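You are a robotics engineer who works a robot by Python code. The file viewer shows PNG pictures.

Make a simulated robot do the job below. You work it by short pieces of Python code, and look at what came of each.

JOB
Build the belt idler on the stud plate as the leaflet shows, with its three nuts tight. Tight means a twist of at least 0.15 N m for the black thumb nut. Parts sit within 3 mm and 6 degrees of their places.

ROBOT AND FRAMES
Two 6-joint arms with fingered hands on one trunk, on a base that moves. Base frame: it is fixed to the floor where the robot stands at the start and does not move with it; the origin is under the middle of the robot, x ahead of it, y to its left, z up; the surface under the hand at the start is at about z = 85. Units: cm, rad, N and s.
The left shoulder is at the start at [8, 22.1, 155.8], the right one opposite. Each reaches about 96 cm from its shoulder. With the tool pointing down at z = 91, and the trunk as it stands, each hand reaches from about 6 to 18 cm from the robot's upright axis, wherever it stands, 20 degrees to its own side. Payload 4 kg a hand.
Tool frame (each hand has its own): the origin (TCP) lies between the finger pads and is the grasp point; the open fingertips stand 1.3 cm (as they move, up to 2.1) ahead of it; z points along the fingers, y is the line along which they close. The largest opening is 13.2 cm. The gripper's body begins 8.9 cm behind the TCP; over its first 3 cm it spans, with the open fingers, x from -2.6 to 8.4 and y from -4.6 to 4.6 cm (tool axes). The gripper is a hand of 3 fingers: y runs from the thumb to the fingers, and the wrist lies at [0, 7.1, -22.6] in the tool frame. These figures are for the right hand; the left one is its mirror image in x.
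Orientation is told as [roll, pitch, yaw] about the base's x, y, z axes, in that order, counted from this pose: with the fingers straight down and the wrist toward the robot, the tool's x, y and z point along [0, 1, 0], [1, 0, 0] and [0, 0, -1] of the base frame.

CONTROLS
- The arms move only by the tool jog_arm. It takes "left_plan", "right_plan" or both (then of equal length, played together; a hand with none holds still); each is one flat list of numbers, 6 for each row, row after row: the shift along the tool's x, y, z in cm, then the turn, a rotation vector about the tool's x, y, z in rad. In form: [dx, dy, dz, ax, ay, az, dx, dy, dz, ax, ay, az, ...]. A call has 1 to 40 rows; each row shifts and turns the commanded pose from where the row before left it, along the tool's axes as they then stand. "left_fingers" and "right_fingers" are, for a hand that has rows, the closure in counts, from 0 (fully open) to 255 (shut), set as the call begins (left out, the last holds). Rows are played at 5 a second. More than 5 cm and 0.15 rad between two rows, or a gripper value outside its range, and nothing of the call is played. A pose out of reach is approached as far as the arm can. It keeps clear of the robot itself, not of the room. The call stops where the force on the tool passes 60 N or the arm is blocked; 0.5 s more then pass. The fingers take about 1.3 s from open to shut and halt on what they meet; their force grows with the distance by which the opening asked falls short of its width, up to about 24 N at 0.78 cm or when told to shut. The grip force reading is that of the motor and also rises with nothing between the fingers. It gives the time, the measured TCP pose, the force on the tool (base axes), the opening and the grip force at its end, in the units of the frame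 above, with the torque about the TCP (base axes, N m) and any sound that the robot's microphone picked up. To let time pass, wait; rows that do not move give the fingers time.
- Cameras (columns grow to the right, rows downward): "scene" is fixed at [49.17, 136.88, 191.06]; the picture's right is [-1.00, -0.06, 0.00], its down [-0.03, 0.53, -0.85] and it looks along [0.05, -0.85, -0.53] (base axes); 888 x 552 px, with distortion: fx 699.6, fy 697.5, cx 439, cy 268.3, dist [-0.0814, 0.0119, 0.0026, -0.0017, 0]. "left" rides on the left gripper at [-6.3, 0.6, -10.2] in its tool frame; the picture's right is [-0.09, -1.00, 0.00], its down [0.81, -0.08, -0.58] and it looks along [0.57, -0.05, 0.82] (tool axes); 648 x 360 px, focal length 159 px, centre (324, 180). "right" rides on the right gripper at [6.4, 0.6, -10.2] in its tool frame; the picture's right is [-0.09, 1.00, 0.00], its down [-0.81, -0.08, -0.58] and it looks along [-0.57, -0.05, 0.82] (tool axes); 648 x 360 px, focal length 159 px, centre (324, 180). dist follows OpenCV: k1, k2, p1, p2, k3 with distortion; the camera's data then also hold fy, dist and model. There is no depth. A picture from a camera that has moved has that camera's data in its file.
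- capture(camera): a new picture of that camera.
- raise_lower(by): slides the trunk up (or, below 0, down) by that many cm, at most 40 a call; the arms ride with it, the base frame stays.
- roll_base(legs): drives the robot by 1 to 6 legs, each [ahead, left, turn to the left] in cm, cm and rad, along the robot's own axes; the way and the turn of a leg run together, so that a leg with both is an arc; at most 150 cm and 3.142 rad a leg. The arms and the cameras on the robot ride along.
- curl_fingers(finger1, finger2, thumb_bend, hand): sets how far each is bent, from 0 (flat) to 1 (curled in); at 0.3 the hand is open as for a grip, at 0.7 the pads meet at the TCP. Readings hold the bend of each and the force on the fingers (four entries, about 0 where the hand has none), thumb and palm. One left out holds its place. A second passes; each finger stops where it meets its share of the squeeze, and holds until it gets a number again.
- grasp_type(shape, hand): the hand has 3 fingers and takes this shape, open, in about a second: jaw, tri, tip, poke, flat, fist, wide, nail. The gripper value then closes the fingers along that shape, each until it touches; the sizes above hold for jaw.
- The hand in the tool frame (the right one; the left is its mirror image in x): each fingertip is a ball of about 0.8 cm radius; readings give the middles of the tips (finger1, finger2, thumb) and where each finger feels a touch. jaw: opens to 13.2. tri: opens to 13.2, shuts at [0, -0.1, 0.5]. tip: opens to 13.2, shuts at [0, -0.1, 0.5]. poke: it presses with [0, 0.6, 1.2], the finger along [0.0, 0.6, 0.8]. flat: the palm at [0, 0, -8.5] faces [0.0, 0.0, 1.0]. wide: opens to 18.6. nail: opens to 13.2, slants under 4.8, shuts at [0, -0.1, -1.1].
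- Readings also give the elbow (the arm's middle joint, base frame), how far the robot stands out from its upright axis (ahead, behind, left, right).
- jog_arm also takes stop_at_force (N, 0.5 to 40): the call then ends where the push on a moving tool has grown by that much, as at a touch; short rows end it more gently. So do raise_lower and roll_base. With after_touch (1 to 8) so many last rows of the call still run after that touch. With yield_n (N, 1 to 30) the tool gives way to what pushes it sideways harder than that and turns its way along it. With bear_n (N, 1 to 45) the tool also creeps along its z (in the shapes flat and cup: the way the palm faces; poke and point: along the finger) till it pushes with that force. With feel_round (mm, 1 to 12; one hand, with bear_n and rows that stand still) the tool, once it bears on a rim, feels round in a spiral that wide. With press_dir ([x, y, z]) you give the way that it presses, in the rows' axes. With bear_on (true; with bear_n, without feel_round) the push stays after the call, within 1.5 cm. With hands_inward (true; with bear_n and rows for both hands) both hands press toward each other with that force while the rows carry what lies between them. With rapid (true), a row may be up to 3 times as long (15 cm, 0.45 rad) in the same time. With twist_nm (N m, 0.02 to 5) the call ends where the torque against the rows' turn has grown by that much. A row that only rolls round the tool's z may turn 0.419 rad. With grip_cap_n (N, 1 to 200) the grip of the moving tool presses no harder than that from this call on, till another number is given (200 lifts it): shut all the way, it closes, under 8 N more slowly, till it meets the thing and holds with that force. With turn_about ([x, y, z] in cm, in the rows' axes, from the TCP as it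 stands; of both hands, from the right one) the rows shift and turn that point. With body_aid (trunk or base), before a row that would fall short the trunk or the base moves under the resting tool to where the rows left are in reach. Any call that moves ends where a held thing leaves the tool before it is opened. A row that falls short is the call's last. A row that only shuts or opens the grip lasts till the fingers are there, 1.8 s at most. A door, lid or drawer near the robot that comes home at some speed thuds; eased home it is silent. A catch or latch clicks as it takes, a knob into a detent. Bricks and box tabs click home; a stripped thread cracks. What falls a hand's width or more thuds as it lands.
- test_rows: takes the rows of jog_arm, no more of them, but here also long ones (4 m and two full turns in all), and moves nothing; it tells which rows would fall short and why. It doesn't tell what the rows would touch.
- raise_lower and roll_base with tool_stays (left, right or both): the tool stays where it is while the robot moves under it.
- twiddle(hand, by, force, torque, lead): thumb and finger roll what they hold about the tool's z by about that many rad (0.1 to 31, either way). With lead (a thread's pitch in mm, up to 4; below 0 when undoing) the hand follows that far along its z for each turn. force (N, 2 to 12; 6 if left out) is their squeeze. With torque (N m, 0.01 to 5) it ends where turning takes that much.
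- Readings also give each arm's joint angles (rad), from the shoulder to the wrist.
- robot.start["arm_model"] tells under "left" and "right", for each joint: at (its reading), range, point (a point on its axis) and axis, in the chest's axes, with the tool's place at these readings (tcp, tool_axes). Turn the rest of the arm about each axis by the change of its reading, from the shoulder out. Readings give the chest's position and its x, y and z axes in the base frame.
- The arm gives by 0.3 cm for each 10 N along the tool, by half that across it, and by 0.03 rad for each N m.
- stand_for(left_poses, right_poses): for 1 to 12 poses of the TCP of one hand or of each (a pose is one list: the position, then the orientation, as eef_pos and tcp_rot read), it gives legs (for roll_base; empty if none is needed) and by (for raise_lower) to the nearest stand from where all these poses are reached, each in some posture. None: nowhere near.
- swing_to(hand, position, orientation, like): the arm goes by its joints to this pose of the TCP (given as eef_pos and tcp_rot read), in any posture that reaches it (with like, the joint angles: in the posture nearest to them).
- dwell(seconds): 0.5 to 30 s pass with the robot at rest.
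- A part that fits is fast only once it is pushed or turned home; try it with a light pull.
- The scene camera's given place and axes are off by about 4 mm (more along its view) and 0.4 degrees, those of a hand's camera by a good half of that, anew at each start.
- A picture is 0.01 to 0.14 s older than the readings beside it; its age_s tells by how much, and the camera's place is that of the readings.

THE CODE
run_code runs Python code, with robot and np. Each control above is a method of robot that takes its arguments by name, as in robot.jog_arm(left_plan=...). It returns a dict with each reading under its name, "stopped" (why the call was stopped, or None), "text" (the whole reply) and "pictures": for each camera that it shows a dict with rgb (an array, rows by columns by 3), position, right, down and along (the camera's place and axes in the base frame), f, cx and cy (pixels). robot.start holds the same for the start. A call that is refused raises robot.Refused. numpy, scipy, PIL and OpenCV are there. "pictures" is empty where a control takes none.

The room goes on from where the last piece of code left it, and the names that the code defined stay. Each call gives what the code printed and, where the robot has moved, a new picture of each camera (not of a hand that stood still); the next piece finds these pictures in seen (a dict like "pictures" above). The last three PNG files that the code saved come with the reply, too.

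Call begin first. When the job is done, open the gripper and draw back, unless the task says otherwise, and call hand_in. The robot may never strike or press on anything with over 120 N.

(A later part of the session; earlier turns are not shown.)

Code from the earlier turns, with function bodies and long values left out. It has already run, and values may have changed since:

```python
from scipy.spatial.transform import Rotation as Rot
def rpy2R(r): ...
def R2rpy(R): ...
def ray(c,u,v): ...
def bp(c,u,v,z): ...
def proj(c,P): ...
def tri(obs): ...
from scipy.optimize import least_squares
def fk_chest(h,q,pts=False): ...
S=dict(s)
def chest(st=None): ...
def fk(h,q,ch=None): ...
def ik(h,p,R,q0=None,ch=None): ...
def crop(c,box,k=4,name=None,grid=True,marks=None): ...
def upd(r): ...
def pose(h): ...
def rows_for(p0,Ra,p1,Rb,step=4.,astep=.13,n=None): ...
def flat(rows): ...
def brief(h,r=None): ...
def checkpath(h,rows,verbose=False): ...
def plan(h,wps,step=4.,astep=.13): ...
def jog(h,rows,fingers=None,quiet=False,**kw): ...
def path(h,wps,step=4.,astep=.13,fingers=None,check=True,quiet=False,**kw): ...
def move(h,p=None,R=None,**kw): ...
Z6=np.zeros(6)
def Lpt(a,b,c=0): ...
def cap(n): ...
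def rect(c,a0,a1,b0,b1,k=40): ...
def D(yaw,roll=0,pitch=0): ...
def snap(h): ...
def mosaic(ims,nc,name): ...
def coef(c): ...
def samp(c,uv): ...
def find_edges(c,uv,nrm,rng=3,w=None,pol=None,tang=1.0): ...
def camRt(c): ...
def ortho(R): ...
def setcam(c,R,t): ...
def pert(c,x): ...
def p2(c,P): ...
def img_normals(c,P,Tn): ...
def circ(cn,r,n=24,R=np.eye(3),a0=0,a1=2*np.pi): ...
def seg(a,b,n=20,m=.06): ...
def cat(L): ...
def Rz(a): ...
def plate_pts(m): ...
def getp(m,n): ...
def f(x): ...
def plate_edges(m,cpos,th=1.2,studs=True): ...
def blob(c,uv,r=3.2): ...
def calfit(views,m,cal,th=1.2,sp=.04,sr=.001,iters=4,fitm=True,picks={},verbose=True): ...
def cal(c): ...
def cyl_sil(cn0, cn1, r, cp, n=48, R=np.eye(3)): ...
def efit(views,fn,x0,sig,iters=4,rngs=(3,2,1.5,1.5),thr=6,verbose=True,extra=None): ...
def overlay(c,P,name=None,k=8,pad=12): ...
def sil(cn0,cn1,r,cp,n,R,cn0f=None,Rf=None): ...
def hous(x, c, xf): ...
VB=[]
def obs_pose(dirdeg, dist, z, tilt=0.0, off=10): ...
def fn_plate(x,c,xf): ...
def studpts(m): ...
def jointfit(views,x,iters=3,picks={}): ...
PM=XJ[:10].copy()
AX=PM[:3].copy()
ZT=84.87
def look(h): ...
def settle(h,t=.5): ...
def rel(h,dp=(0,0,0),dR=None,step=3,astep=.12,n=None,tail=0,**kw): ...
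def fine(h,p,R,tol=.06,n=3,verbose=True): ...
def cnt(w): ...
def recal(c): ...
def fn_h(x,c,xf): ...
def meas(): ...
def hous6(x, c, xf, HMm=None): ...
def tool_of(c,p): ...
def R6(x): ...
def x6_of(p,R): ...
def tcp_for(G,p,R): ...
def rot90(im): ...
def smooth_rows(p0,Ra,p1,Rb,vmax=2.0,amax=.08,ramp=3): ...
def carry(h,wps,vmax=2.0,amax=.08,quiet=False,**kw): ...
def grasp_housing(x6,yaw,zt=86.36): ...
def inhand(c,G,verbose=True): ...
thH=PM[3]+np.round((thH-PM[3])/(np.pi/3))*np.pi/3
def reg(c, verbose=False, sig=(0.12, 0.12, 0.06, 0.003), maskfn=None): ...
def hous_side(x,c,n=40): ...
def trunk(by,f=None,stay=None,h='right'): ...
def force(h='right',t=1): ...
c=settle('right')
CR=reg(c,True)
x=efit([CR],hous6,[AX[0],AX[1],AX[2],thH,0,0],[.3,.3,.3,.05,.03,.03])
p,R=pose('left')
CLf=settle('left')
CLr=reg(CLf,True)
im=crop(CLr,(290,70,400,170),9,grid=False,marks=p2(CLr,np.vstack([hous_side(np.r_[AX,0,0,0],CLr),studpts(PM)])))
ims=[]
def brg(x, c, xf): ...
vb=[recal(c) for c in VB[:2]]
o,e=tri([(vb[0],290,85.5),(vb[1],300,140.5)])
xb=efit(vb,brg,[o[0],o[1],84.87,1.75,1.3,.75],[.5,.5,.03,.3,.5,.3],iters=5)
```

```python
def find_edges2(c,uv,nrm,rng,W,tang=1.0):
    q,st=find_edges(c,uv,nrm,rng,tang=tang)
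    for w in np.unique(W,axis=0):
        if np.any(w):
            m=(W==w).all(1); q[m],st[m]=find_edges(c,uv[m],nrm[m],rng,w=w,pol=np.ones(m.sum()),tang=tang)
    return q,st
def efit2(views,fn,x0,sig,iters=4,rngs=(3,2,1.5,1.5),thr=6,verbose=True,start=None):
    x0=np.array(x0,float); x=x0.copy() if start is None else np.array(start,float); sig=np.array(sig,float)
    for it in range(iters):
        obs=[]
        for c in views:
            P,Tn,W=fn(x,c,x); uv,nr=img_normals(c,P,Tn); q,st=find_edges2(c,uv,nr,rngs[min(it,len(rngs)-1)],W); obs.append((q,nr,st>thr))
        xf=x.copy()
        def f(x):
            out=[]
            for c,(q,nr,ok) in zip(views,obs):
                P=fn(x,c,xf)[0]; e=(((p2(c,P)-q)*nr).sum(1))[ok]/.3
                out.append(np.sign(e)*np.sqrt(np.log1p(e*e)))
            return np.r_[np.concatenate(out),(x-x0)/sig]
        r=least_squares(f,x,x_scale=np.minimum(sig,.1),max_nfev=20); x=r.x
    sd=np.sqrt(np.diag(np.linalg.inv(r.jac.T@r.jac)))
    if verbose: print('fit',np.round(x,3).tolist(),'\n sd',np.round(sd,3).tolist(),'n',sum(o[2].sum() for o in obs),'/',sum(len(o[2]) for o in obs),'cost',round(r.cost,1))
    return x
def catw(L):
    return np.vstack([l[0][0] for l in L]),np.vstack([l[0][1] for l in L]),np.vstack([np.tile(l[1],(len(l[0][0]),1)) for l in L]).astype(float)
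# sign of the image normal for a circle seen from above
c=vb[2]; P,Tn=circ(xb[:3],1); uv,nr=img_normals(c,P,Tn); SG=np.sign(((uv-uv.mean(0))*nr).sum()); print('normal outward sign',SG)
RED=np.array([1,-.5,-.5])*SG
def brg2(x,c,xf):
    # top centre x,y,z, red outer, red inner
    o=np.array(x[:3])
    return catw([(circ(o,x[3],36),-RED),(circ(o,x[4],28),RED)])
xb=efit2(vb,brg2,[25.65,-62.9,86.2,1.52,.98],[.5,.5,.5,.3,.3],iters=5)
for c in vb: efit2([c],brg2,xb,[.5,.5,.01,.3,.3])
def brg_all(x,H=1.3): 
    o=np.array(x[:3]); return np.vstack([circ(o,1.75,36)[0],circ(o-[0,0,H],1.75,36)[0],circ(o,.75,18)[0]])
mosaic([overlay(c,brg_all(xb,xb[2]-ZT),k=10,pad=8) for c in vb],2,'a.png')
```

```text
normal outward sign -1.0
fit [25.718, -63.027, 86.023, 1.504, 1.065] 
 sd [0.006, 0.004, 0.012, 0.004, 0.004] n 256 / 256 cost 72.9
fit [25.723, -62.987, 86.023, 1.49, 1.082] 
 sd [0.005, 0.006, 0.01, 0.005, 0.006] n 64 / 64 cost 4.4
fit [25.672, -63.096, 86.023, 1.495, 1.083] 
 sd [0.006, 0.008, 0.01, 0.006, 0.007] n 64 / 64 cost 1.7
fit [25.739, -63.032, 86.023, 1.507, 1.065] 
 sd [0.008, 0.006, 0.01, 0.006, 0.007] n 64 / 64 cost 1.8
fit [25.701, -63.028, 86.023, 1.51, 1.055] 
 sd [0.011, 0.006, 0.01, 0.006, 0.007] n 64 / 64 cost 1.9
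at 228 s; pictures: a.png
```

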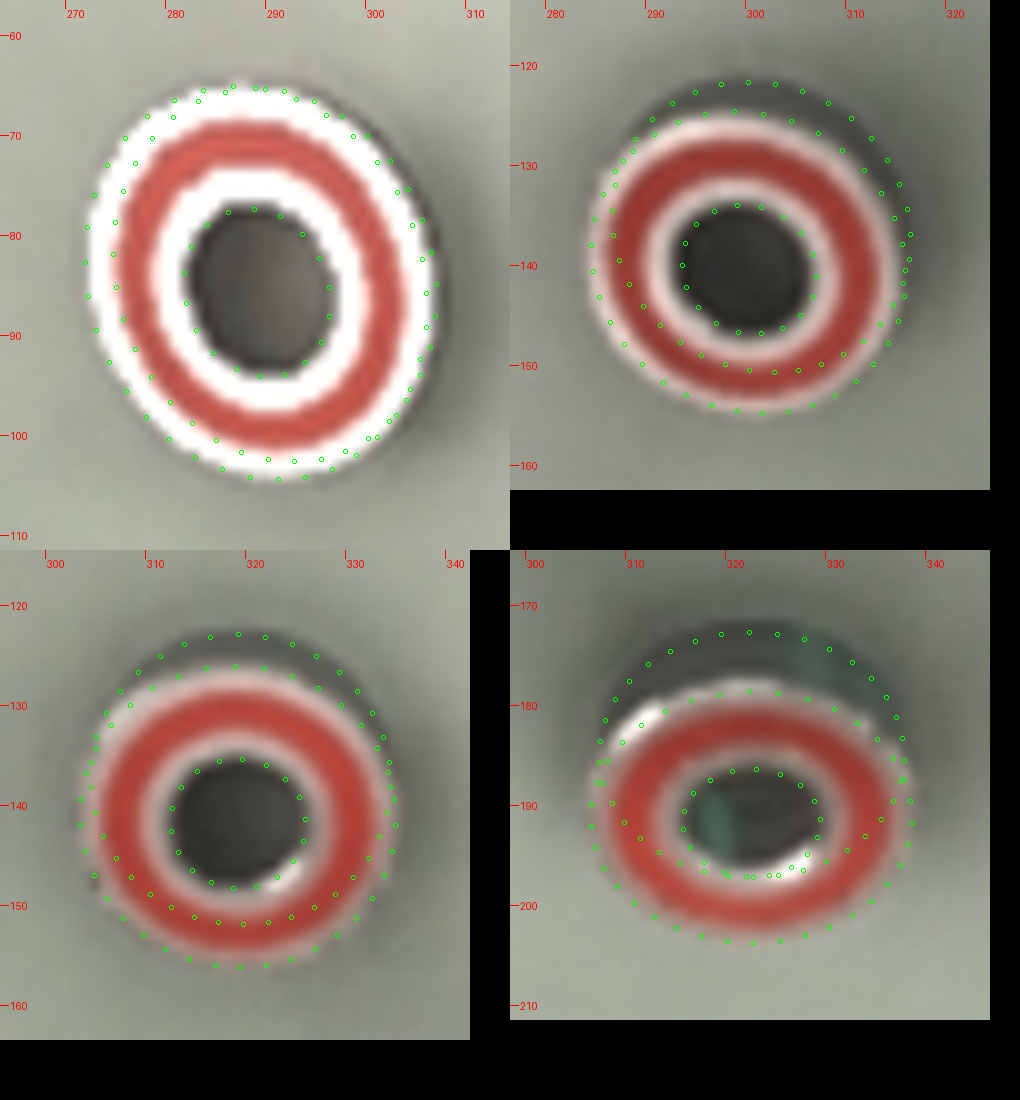

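```python
move('right',[16,-63,87.5],D(80)); vb.append(settle('right'))
c=vb[-1]
x1=efit2([c],brg2,xb,[.5,.5,.01,.3,.3])
overlay(c,brg_all(x1,1.4),'a.png',k=16,pad=8)
move('right',[xb[0],xb[1],89],D(90),fingers=cnt(5.2))
c=settle('right'); rel('right',np.array([xb[0],xb[1],86.7])-c['tp'],D(90)@c['tR'].T,step=.8,stop_at_force=4)
for i in range(8):
    c=settle('right'); F=force(t=.6); print(c['tp'],S['right_fingertips'])
    if F[2]>1.0: break
    trunk(-.12)
```

```text
right t 228.8 pos [ 16.06 -63.19  87.28] rot [-0.004, -0.002, 1.397] F [-0.7, 0.0, -0.1] M [0.02, -0.01, 0.02] w 5.98 gf 0.1 stop None
fit [26.059, -63.164, 86.023, 1.546, 1.034] 
 sd [0.018, 0.008, 0.01, 0.009, 0.01] n 64 / 64 cost 8.3
right t 230.6 pos [ 25.62 -63.14  89.26] rot [0.003, 0.007, 1.572] F [-0.1, -0.3, 0.2] M [0.01, -0.01, -0.01] w 5.18 gf 0.1 stop None
right t 232.7 pos [ 25.53 -63.06  86.69] rot [-0.001, -0.001, 1.573] F [-0.1, -0.4, -0.9] M [-0.01, 0.01, -0.02] w 5.18 gf 0.0 stop None
   meanF [-0.01, -0.41, 0.31] M [-0.01, 0.01, -0.02] fingers [0.0, 0.1, 0.1, 0.0, 0.0, 0.0] w 5.18
[ 25.56 -63.06  86.68] [[1.19, 3.29, 0.53], [-1.2, 3.41, 0.52], [0.03, -3.59, 0.44]]
right t 234.6 pos [ 25.55 -63.06  86.64] rot [-0.001, -0.001, 1.573] F [0.7, 0.6, -0.5] M [-0.01, -0.02, -0.01] w 5.18 gf 0.0 stop None
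   meanF [0.2, -0.04, 0.35] M [0.0, -0.02, 0.0] fingers [0.0, 0.0, 0.1, 0.1, 0.0, 0.1] w 5.18
[ 25.48 -63.12  86.61] [[1.19, 3.29, 0.53], [-1.2, 3.41, 0.52], [0.03, -3.59, 0.44]]
right t 236.5 pos [ 25.55 -63.04  86.47] rot [-0.001, -0.001, 1.573] F [-0.4, -0.4, -0.6] M [0.01, 0.02, 0.02] w 5.18 gf 0.0 stop None
   meanF [0.1, -0.09, -0.18] M [-0.01, 0.0, 0.0] fingers [0.0, 0.0, 0.0, 0.0, 0.0, 0.0] w 5.18
[ 25.49 -63.21  86.48] [[1.19, 3.29, 0.53], [-1.2, 3.41, 0.52], [0.03, -3.59, 0.44]]
right t 238.1 pos [ 25.47 -63.    86.41] rot [-0.001, -0.001, 1.573] F [-0.3, 0.5, 0.7] M [0.02, 0.02, 0.04] w 5.2 gf 0.0 stop None
   meanF [-0.18, -0.02, 1.05] M [0.08, 0.02, -0.01] fingers [0.9, 0.3, 0.1, 0.0, 0.1, 0.0] w 5.2
[ 25.38 -63.04  86.37] [[1.19, 3.29, 0.53], [-1.2, 3.41, 0.52], [0.03, -3.59, 0.44]]
at 239 s; pictures: scene, right, left, a.png
```

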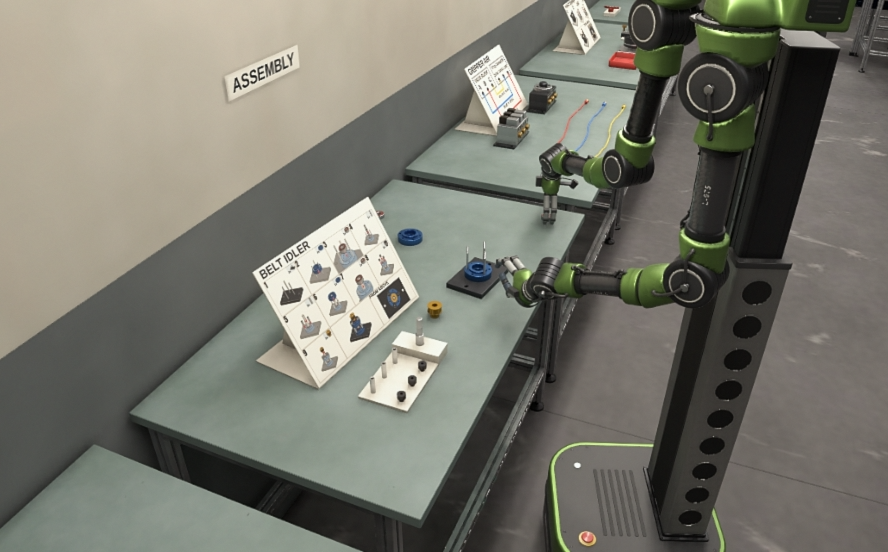

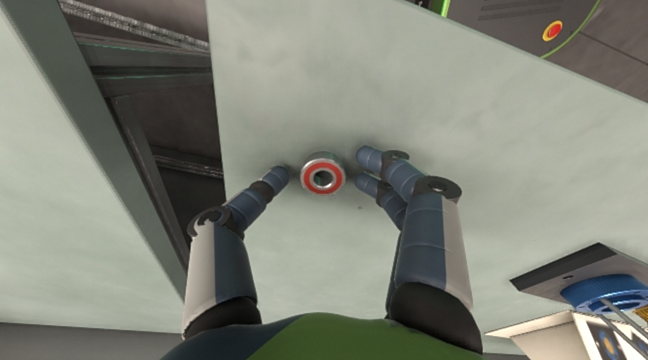

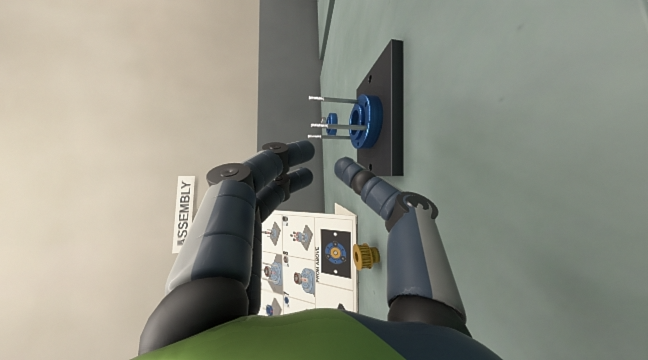

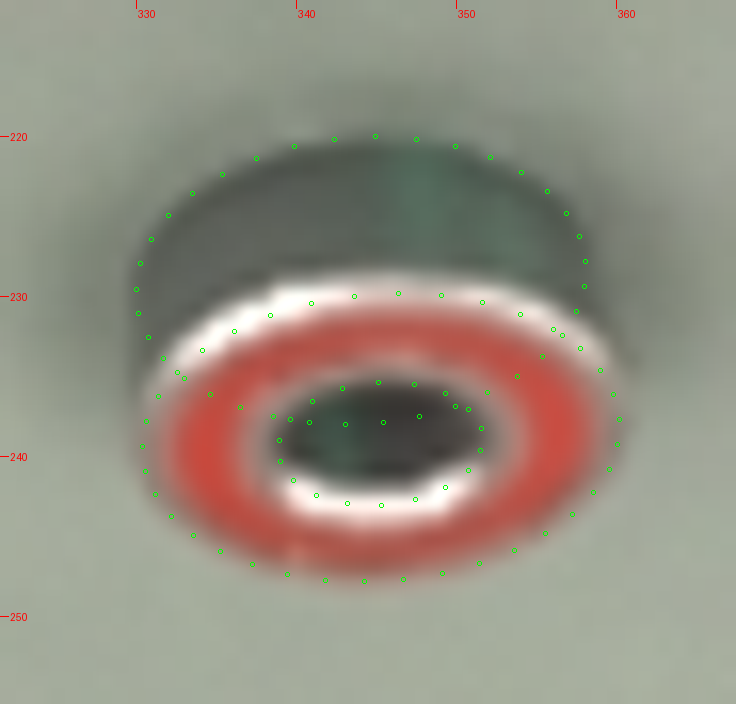

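```python
trunk(.25)
BR=(1.5,1.06)
def brg3(x,c,xf):
    o=np.array(x[:3]); R=Rot.from_rotvec([x[3],x[4],0]).as_matrix()
    return catw([(circ(o,BR[0],36,R),-RED),(circ(o,BR[1],28,R),RED)])
c=settle('right'); xx=efit2([c],brg2,[xb[0],xb[1],86.3,1.5,1.06],[.5,.5,.01,.3,.3]); BR=tuple(xx[3:5])
def RX(a): return Rot.from_rotvec([a,0,0]).as_matrix()
def RY(a): return Rot.from_rotvec([0,a,0]).as_matrix()
Rg=D(90)@RX(-.035)
xb3=np.r_[xx[:3],0,0]
for i in range(5):
    c=settle('right'); xb3=efit2([c],brg3,np.r_[xb3[:2],86.3,0,0],[.5,.5,.02,.003,.003],verbose=False)
    want=np.array([xb3[0],xb3[1],86.55])-Rg@[0,.1,0]
    e=want-c['tp']; print(e,tool_of(c,xb3[:3]))
    if np.linalg.norm(e)<.09 and i>0: break
    rel('right',e,Rg@c['tR'].T,quiet=True)
r=jog('right',[Z6]*6,fingers=255); print(S['right_finger forces'],S['right_touch'],S['right_fingertips'])
c=settle('right'); xg=efit2([c],brg3,xb3,[.5,.5,.3,.1,.1]); print(tool_of(c,xg[:3]))
rel('right',(0,0,1.5),step=.5); c2=settle('right',1); xg2=efit2([c2],brg3,xg+np.r_[c2['tp']-c['tp'],0,0],[.5,.5,.3,.1,.1]); print(tool_of(c2,xg2[:3]),S['right_mean force'],S['right_finger forces'],S['right_touch'])
crop(c2,(270,125,380,215),9,'a.png',marks=p2(c2,brg_all(xg2,1.4)))
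```

```text
right t 239.9 pos [ 25.55 -63.08  86.59] rot [-0.001, -0.001, 1.573] F [0.9, -0.4, 0.2] M [0.0, -0.01, 0.01] w 5.2 gf 0.1 stop None
fit [25.577, -62.982, 86.3, 1.47, 1.043] 
 sd [0.008, 0.005, 0.01, 0.005, 0.005] n 64 / 64 cost 2.6
[ 0.03 -0.08 -0.  ] [-0.03  0.02  0.25]
[ 0.07  0.02 -0.07] [-0.07  0.11  0.31]
[-0.02  0.01 -0.02] [0.02 0.1  0.25]
right t 246.6 pos [ 25.54 -63.11  86.43] rot [-0.003, -0.039, 1.574] F [-0.2, -0.3, -0.2] M [-0.01, 0.0, -0.04] w 2.86 gf 23.6 stop None
[11.6, 11.2, 0.1, 0.0, 21.8, 0.0] [[0.96, 1.66, 0.5], [-0.81, 1.85, 0.5], [-0.07, -1.69, 0.28]] [[1.23, 2.11, 0.48], [-1.2, 2.16, 0.49], [-0.06, -2.18, 0.25]]
fit [25.619, -62.971, 86.384, -0.02, 0.004] 
 sd [0.028, 0.005, 0.044, 0.011, 0.011] n 64 / 64 cost 3.3
[0.05 0.16 0.15]
right t 248.2 pos [ 25.51 -63.17  88.01] rot [-0.004, -0.038, 1.574] F [-0.2, 0.1, -0.6] M [0.01, -0.01, 0.01] w 2.87 gf 23.9 stop None
fit [25.542, -62.936, 87.749, -0.023, 0.01] 
 sd [0.028, 0.005, 0.043, 0.011, 0.011] n 64 / 64 cost 2.8
[0.06 0.17 0.17] [0.2, 0.13, -0.49] [11.8, 11.6, 0.1, 0.0, 22.5, 0.0] [[1.01, 1.61, 0.48], [-0.8, 1.84, 0.42], [-0.08, -1.56, 0.28]]
at 249 s; pictures: scene, right, a.png
```

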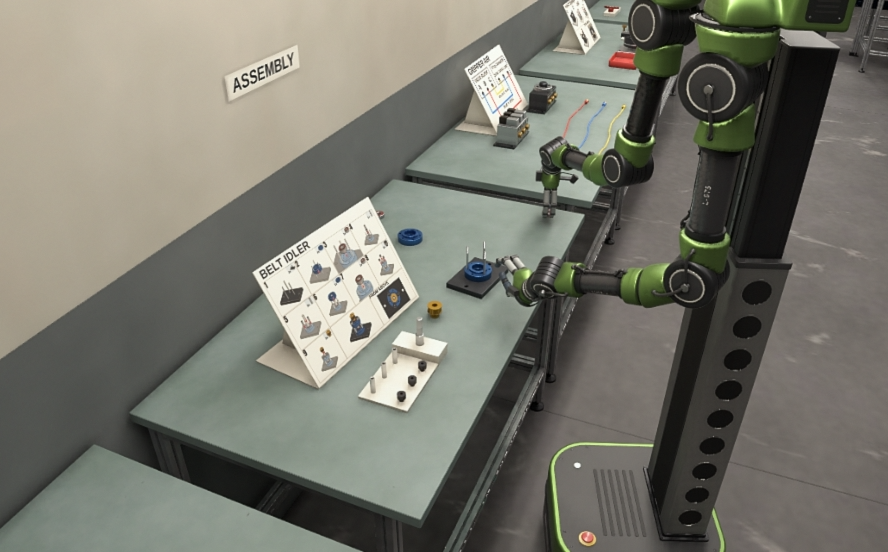

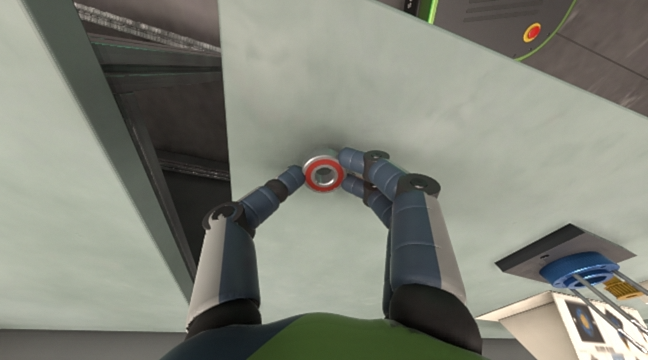

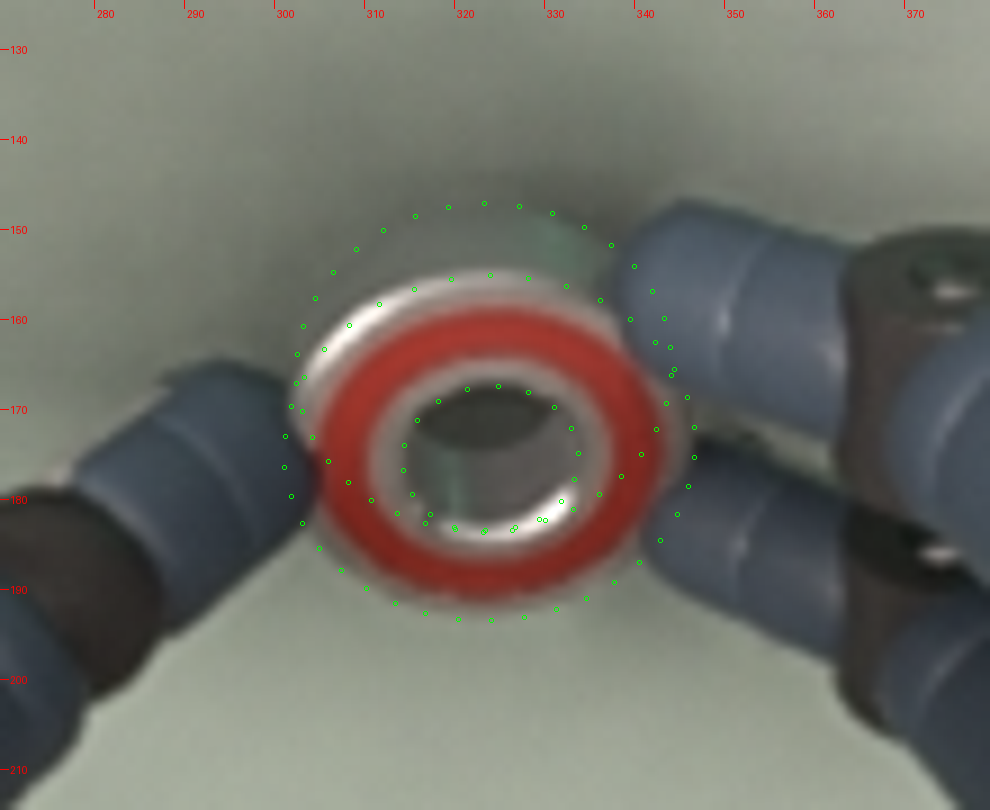

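```python
def Rt2(x): return Rot.from_rotvec([x[3],x[4],0]).as_matrix()
def brg_in(c,G,sig=(.3,.3,.3,.05,.05)):
    p=c['tp']+c['tR']@G[0]; n=c['tR']@G[1]
    x=efit2([c],brg3,[*p,-n[1],n[0]],sig,verbose=False)
    G2=(tool_of(c,x[:3]),c['tR'].T@Rt2(x)[:,2]); print('bearing in hand',np.round(G2[0],3),np.round(G2[1],3).tolist(),'world',np.round(x,3).tolist(),S['right_finger forces'],S['right_gripper_width'])
    return G2,x
GB=(tool_of(c2,xg2[:3]),c2['tR'].T@Rt2(xg2)[:,2])
YS=np.degrees(PM[3])+240; print(YS)
Rg=D(YS)@RX(-.035)
carry('right',[([46,-44,88],Rg)],vmax=1.5,quiet=True); G2,x=brg_in(settle('right'),GB)
carry('right',[([46,-44,98.4],Rg)],vmax=1,quiet=True); G2,x=brg_in(settle('right'),GB)
carry('right',[([AX[0]+.08,AX[1]-.13,98.4],Rg)],vmax=1.2); CR=reg(settle('right')); G2,x=brg_in(CR,GB)
CLf=look('left'); CLr=reg(CLf)
def brg_all(x,H=1.4):
    o=np.array(x[:3]);R=Rt2(x); return np.vstack([circ(o,1.75,36,R)[0],circ(o-R[:,2]*H,1.75,36,R)[0],circ(o,.75,18,R)[0]])
rot90(crop(CLr,(280,85,345,150),14,grid=False,marks=p2(CLr,np.vstack([brg_all(x),studpts(PM)])))).save('a.png')
```

```text
121.56014089279722
bearing in hand [0.08 0.13 0.17] [-0.011, 0.058, -0.998] world [45.975, -43.912, 87.738, -0.03, -0.001] [12.0, 11.3, 0.1, 0.0, 22.5, 0.0] 2.87
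bearing in hand [0.04 0.12 0.17] [-0.013, 0.054, -0.998] world [45.779, -43.98, 98.206, -0.026, 0.003] [11.7, 11.1, 0.0, 0.0, 21.7, 0.0] 2.87
right t 262.4 pos [ 47.85 -26.22  98.43] rot [-0.005, -0.033, 2.113] F [0.6, -0.3, -1.0] M [0.01, 0.02, -0.02] w 2.89 gf 24.5 stop None
bearing in hand [0.08 0.09 0.11] [-0.012, 0.041, -0.999] world [47.716, -26.205, 98.41, -0.01, 0.003] [11.7, 12.5, 0.0, 0.1, 22.5, 0.0] 2.89
at 263 s; pictures: scene, right, a.png
```

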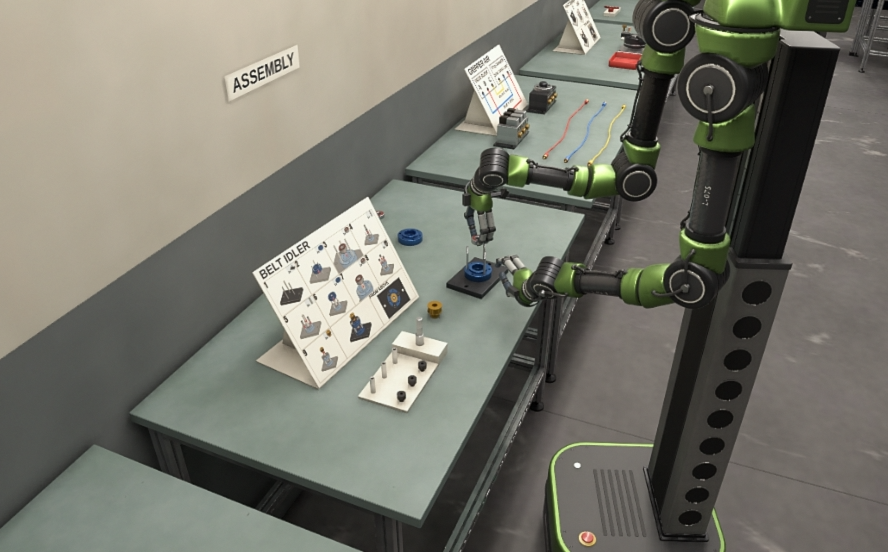

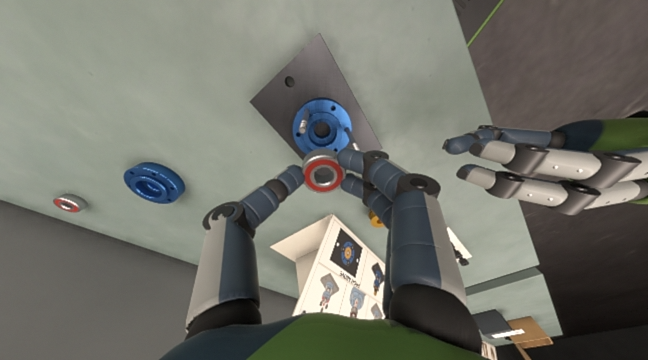

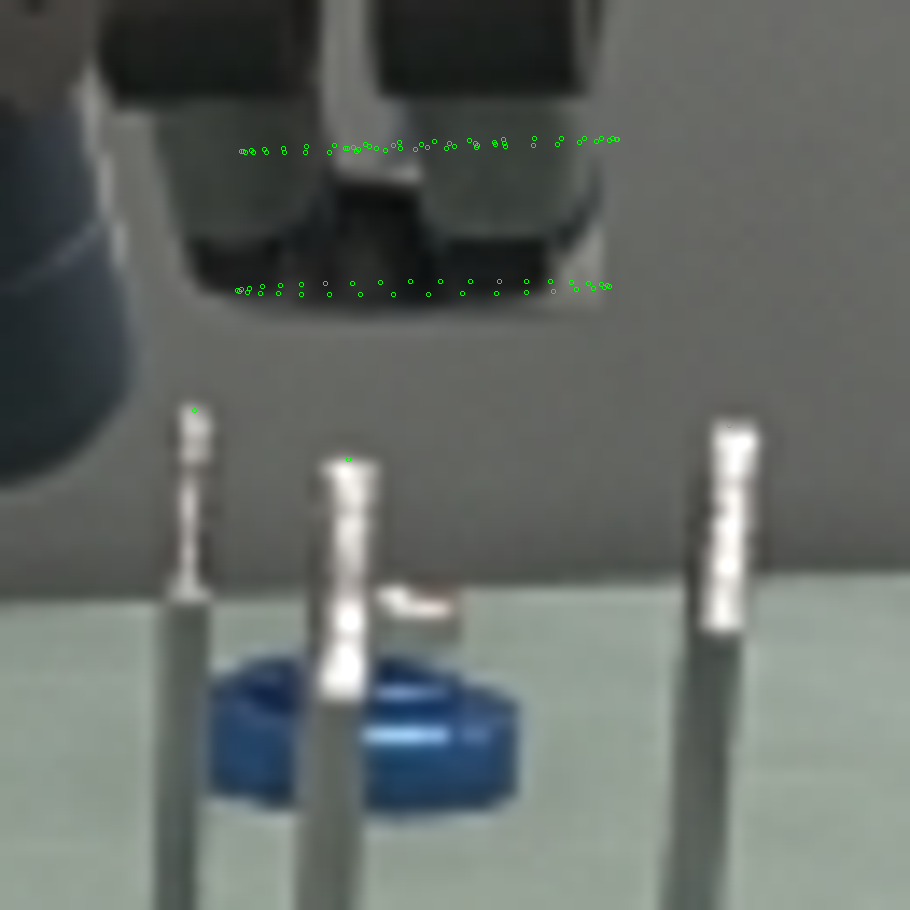

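```python
p,R=obs_pose(YS,22,96.5,.12,12); carry('left',[(p,R)],vmax=1.5,quiet=True)
def align_to(h,measure,tol=.035,n=10,gain=.8):
    for i in range(n):
        e,dR,info=measure(); print('  err',np.round(e,3),'' if dR is None else np.round(Rot.from_matrix(dR).as_rotvec(),3).tolist())
        ang=0 if dR is None else np.linalg.norm(Rot.from_matrix(dR).as_rotvec())
        if np.linalg.norm(e[:2])<tol and abs(e[2])<.15 and ang<.012: break
        if i<n-1: rel(h,e*(gain if np.linalg.norm(e)<.2 else 1),dR if ang>.006 else None,quiet=True)
    return info
GB=(np.array([.06,.12,.17]),G2[1])
def m_b(z):
    def m():
        c=reg(settle('right')); p=c['tp']+c['tR']@GB[0]
        return np.array([AX[0]-p[0],AX[1]-p[1],z-c['tp'][2]]),Rg@c['tR'].T,c
    return m
CR=align_to('right',m_b(97.6)); G2,x=brg_in(CR,GB)
CLf=look('left'); CLr=reg(CLf)
rot90(crop(CLr,(270,75,350,150),12,grid=False,marks=p2(CLr,np.vstack([brg_all(x),studpts(PM)])))).save('a.png')
```

```text
err [-0.2   0.1  -0.91] [-0.001, 0.004, 0.008]
  err [-0.04 -0.1  -0.05] [-0.001, 0.004, -0.001]
  err [ 0.02 -0.07  0.05] [-0.001, 0.005, -0.0]
  err [-0.01  0.01  0.02] [-0.002, 0.003, 0.0]
bearing in hand [0.09 0.09 0.14] [-0.011, 0.041, -0.999] world [47.519, -26.145, 97.434, -0.009, 0.004] [11.6, 12.5, 0.0, 0.0, 22.5, 0.0] 2.89
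at 268 s; pictures: scene, right, left, a.png
```

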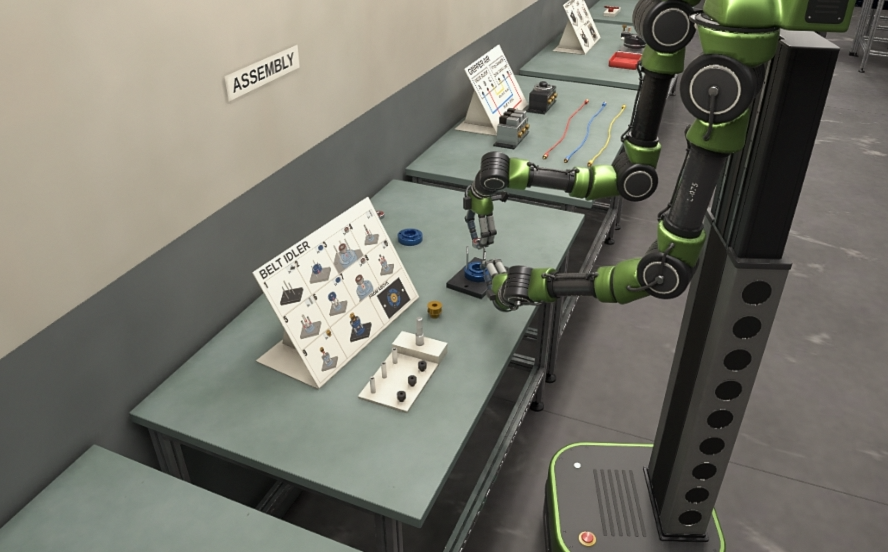

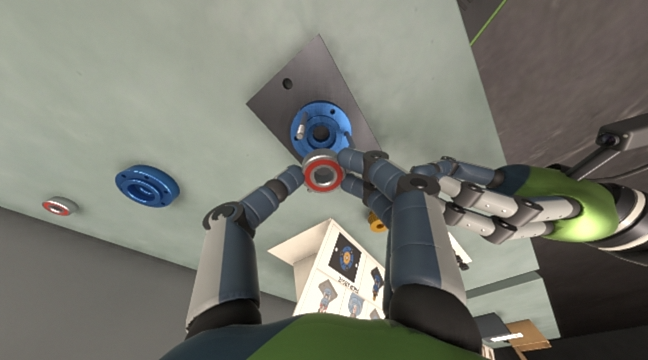

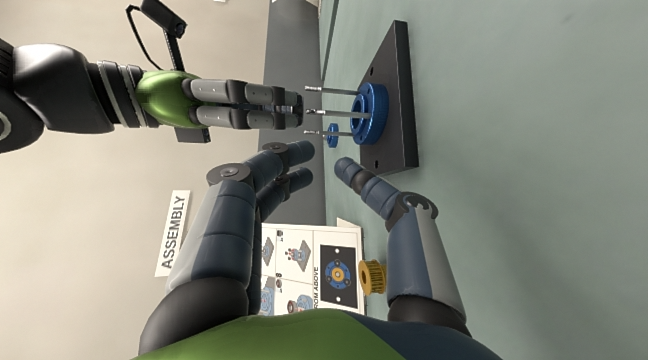

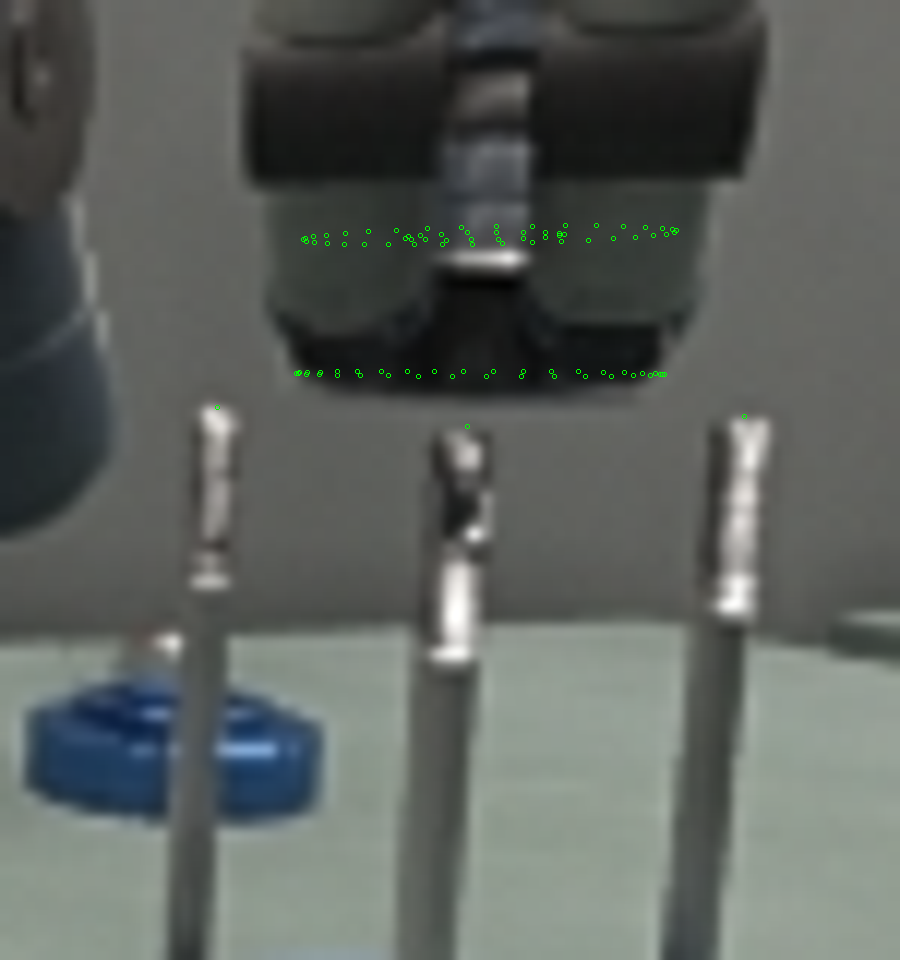

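```python
def sink(d,f=5,leftup=True):
    if leftup:
        p,R=pose('left'); carry('left',[(p+[0,0,d],None)],vmax=1,quiet=True); upd(robot.dwell(seconds=.5))
    r=trunk(-d,f); F=force(); return r,F
for d in (2,1.5,1.5,1.7):
    r,F=sink(d)
    if r['stopped'] or np.linalg.norm(F)>3: break
CR=reg(settle('right')); G2,x=brg_in(CR,GB)
CLf=look('left'); CLr=reg(CLf)
rot90(crop(CLr,(290,60,400,160),9,grid=False,marks=p2(CLr,np.vstack([brg_all(x),studpts(PM)])))).save('a.png')
crop(CR,(260,100,400,230),8,'b.png')
```

```text
right t 271.7 pos [ 47.66 -26.07  95.71] rot [-0.004, -0.034, 2.123] F [0.3, 0.4, 0.5] M [0.0, -0.01, 0.03] w 2.91 gf 23.9 stop None
   meanF [0.0, -0.06, -0.71] M [-0.01, -0.03, -0.05] fingers [12.5, 11.9, 0.1, 0.0, 22.6, 0.1] w 2.9
right t 275.9 pos [ 47.57 -26.24  94.14] rot [-0.004, -0.034, 2.123] F [0.2, -0.5, -0.5] M [-0.03, -0.01, -0.03] w 2.9 gf 23.9 stop None
   meanF [-0.23, 0.12, -0.16] M [-0.03, 0.0, 0.01] fingers [12.5, 11.9, 0.0, 0.0, 22.6, 0.0] w 2.9
right t 280.4 pos [ 47.61 -26.04  92.58] rot [-0.004, -0.034, 2.123] F [-0.1, -0.6, -0.2] M [0.03, 0.02, 0.01] w 2.9 gf 24.0 stop None
   meanF [0.05, -0.04, -0.89] M [-0.02, -0.06, -0.02] fingers [12.5, 11.9, 0.1, 0.0, 22.6, 0.1] w 2.9
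right t 285.2 pos [ 47.55 -26.2   90.98] rot [-0.004, -0.034, 2.123] F [1.0, 0.3, -0.1] M [-0.03, 0.01, 0.0] w 2.87 gf 24.3 stop None
   meanF [0.17, -0.2, -0.56] M [-0.03, 0.04, 0.04] fingers [11.4, 12.6, 0.0, 0.0, 22.1, 0.0] w 2.87
bearing in hand [0.05 0.1  0.15] [-0.003, 0.038, -0.999] world [47.467, -26.105, 90.714, -0.003, -0.004] [11.4, 12.6, 0.0, 0.0, 22.2, 0.1] 2.87
at 287 s; pictures: scene, right, a.png, b.png
```

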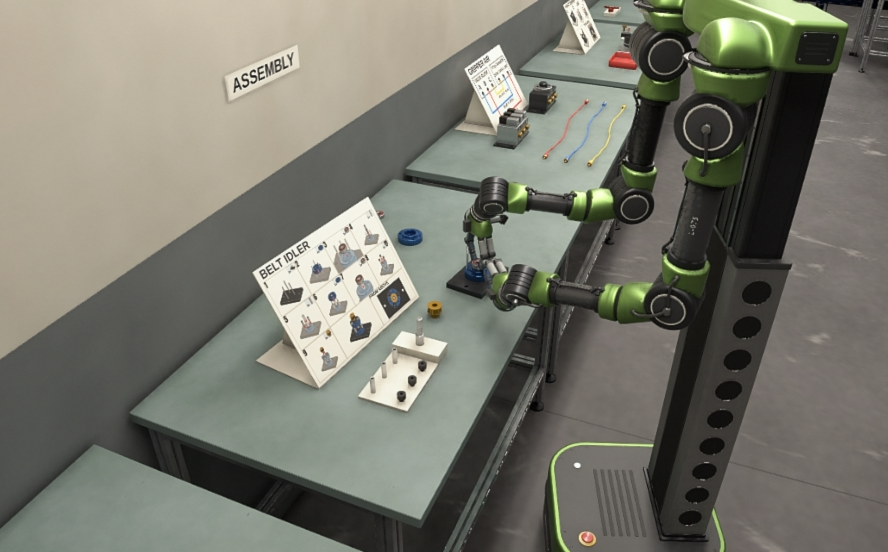

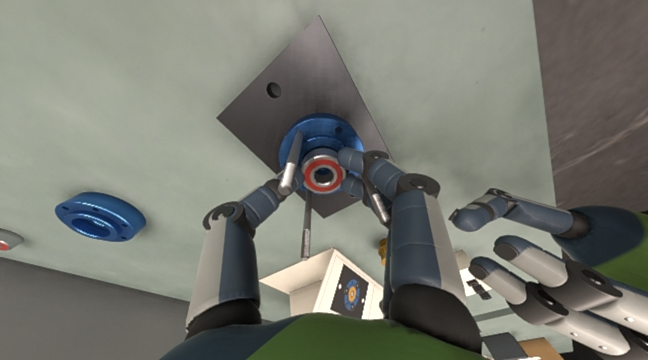

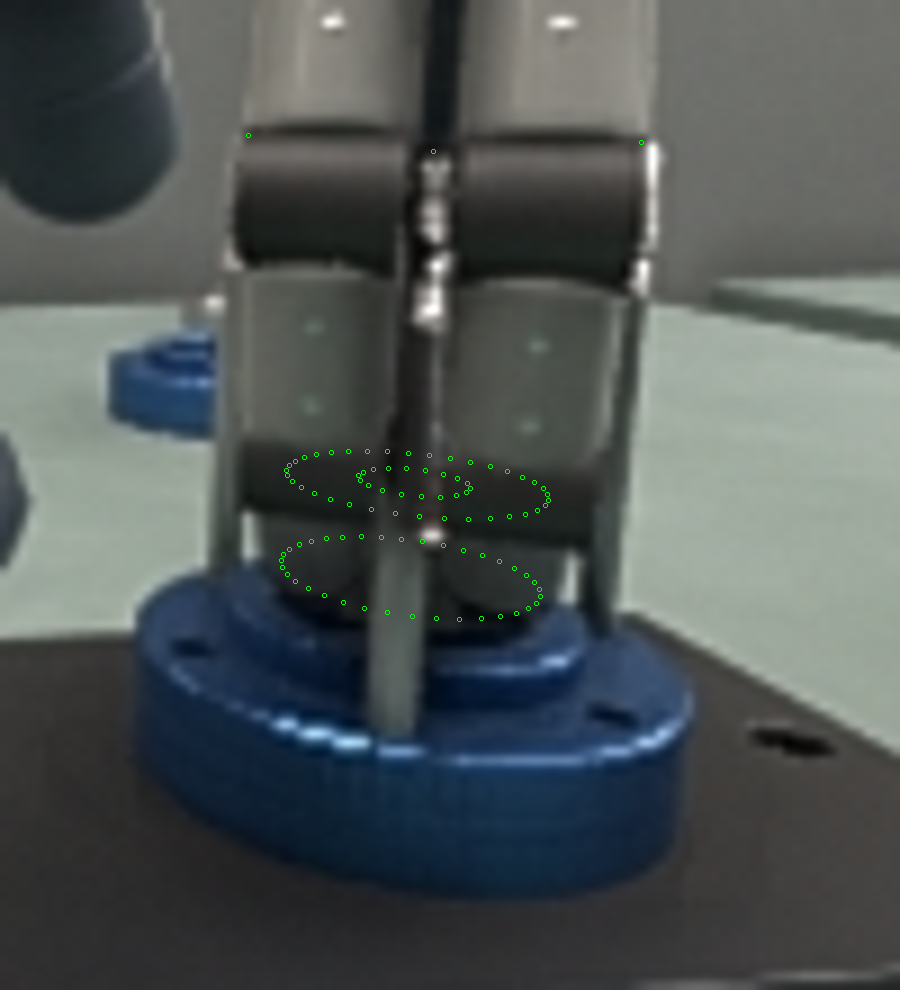

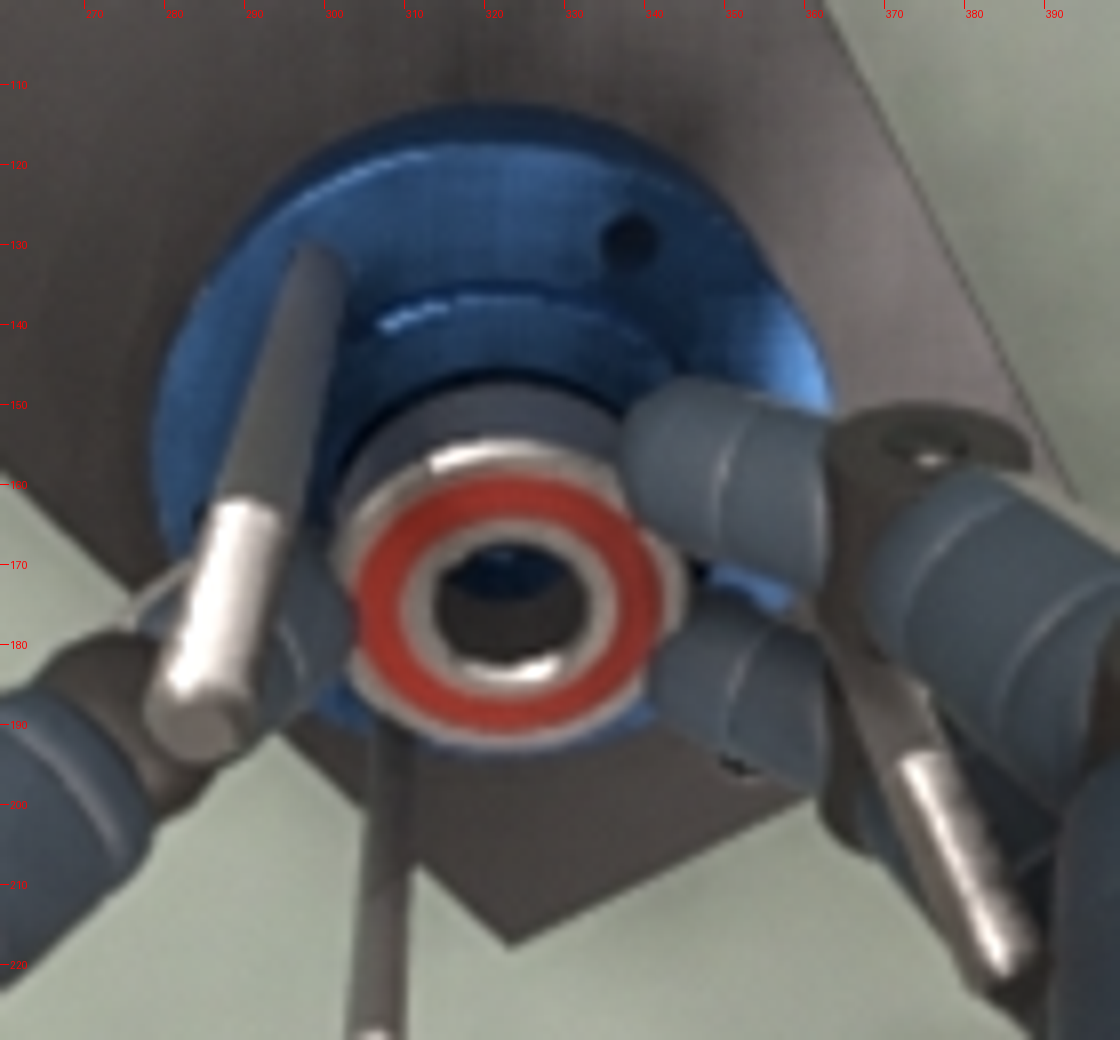

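```python
for i in range(8):
    r=trunk(-.15); F=force(t=.8); c=look('right'); print('   z',c['tp'][2],S['right_touch'])
    if F[2]>3: break
CR=reg(settle('right')); G2,x=brg_in(CR,GB)
crop(CR,(260,100,400,230),8,'b.png')
```

```text
right t 287.4 pos [ 47.58 -26.24  90.81] rot [-0.004, -0.034, 2.123] F [-0.6, 0.7, -0.5] M [0.01, 0.02, 0.01] w 2.87 gf 23.5 stop None
   meanF [-0.05, 0.12, -0.37] M [-0.03, 0.0, 0.0] fingers [11.4, 12.6, 0.0, 0.1, 22.2, 0.0] w 2.87
   z 90.7405061287415 [[0.86, 1.51, 0.36], [-0.72, 1.73, 0.36], [-0.15, -1.59, 0.35]]
right t 289.1 pos [ 47.65 -26.12  90.52] rot [-0.004, -0.034, 2.123] F [1.0, 0.0, -0.5] M [0.0, 0.0, -0.02] w 2.87 gf 24.1 stop None
   meanF [0.12, -0.02, -0.76] M [-0.01, 0.03, 0.01] fingers [11.4, 12.7, 0.0, 0.0, 22.2, 0.0] w 2.87
   z 90.58346569723825 [[0.85, 1.53, 0.43], [-0.81, 1.59, 0.35], [-0.11, -1.63, 0.42]]
right t 290.5 pos [ 47.67 -26.15  90.57] rot [-0.004, -0.034, 2.121] F [-0.2, -1.3, -0.3] M [-0.01, -0.03, 0.01] w 2.87 gf 24.1 stop None
   meanF [-0.01, -0.67, 0.65] M [0.01, 0.0, -0.02] fingers [12.5, 12.5, 0.0, 0.0, 23.0, 0.0] w 2.86
   z 90.44912524574063 [[0.89, 1.47, 0.41], [-0.82, 1.76, 0.46], [-0.03, -1.77, 0.35]]
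right t 292.1 pos [ 47.62 -26.1   90.41] rot [-0.005, -0.034, 2.123] F [0.7, -0.4, 1.1] M [0.01, 0.0, 0.0] w 2.87 gf 24.0 stop None
   meanF [0.2, 0.13, 2.12] M [0.03, 0.01, -0.02] fingers [12.9, 13.8, 0.0, 0.1, 23.9, 0.0] w 2.87
   z 90.42640599881837 [[0.96, 1.51, 0.36], [-0.9, 1.65, 0.57], [-0.11, -1.7, 0.4]]
right t 293.5 pos [ 47.61 -26.09  90.39] rot [-0.005, -0.034, 2.123] F [-0.5, -1.0, 6.5] M [0.05, 0.03, 0.02] w 2.86 gf 24.1 stop None
   meanF [-0.38, -1.1, 6.69] M [0.01, -0.01, -0.02] fingers [14.0, 15.8, 0.0, 0.1, 26.6, 0.0] w 2.86
   z 90.40707872792575 [[1.02, 1.52, 0.58], [-0.84, 1.8, 0.52], [-0.07, -1.72, 0.43]]
bearing in hand [0.04 0.06 0.17] [-0.002, 0.022, -1.0] world [47.51, -26.148, 90.189, 0.012, 0.004] [13.9, 15.8, 0.1, 0.1, 26.8, 0.1] 2.86
at 295 s; pictures: scene, right, left, b.png
```

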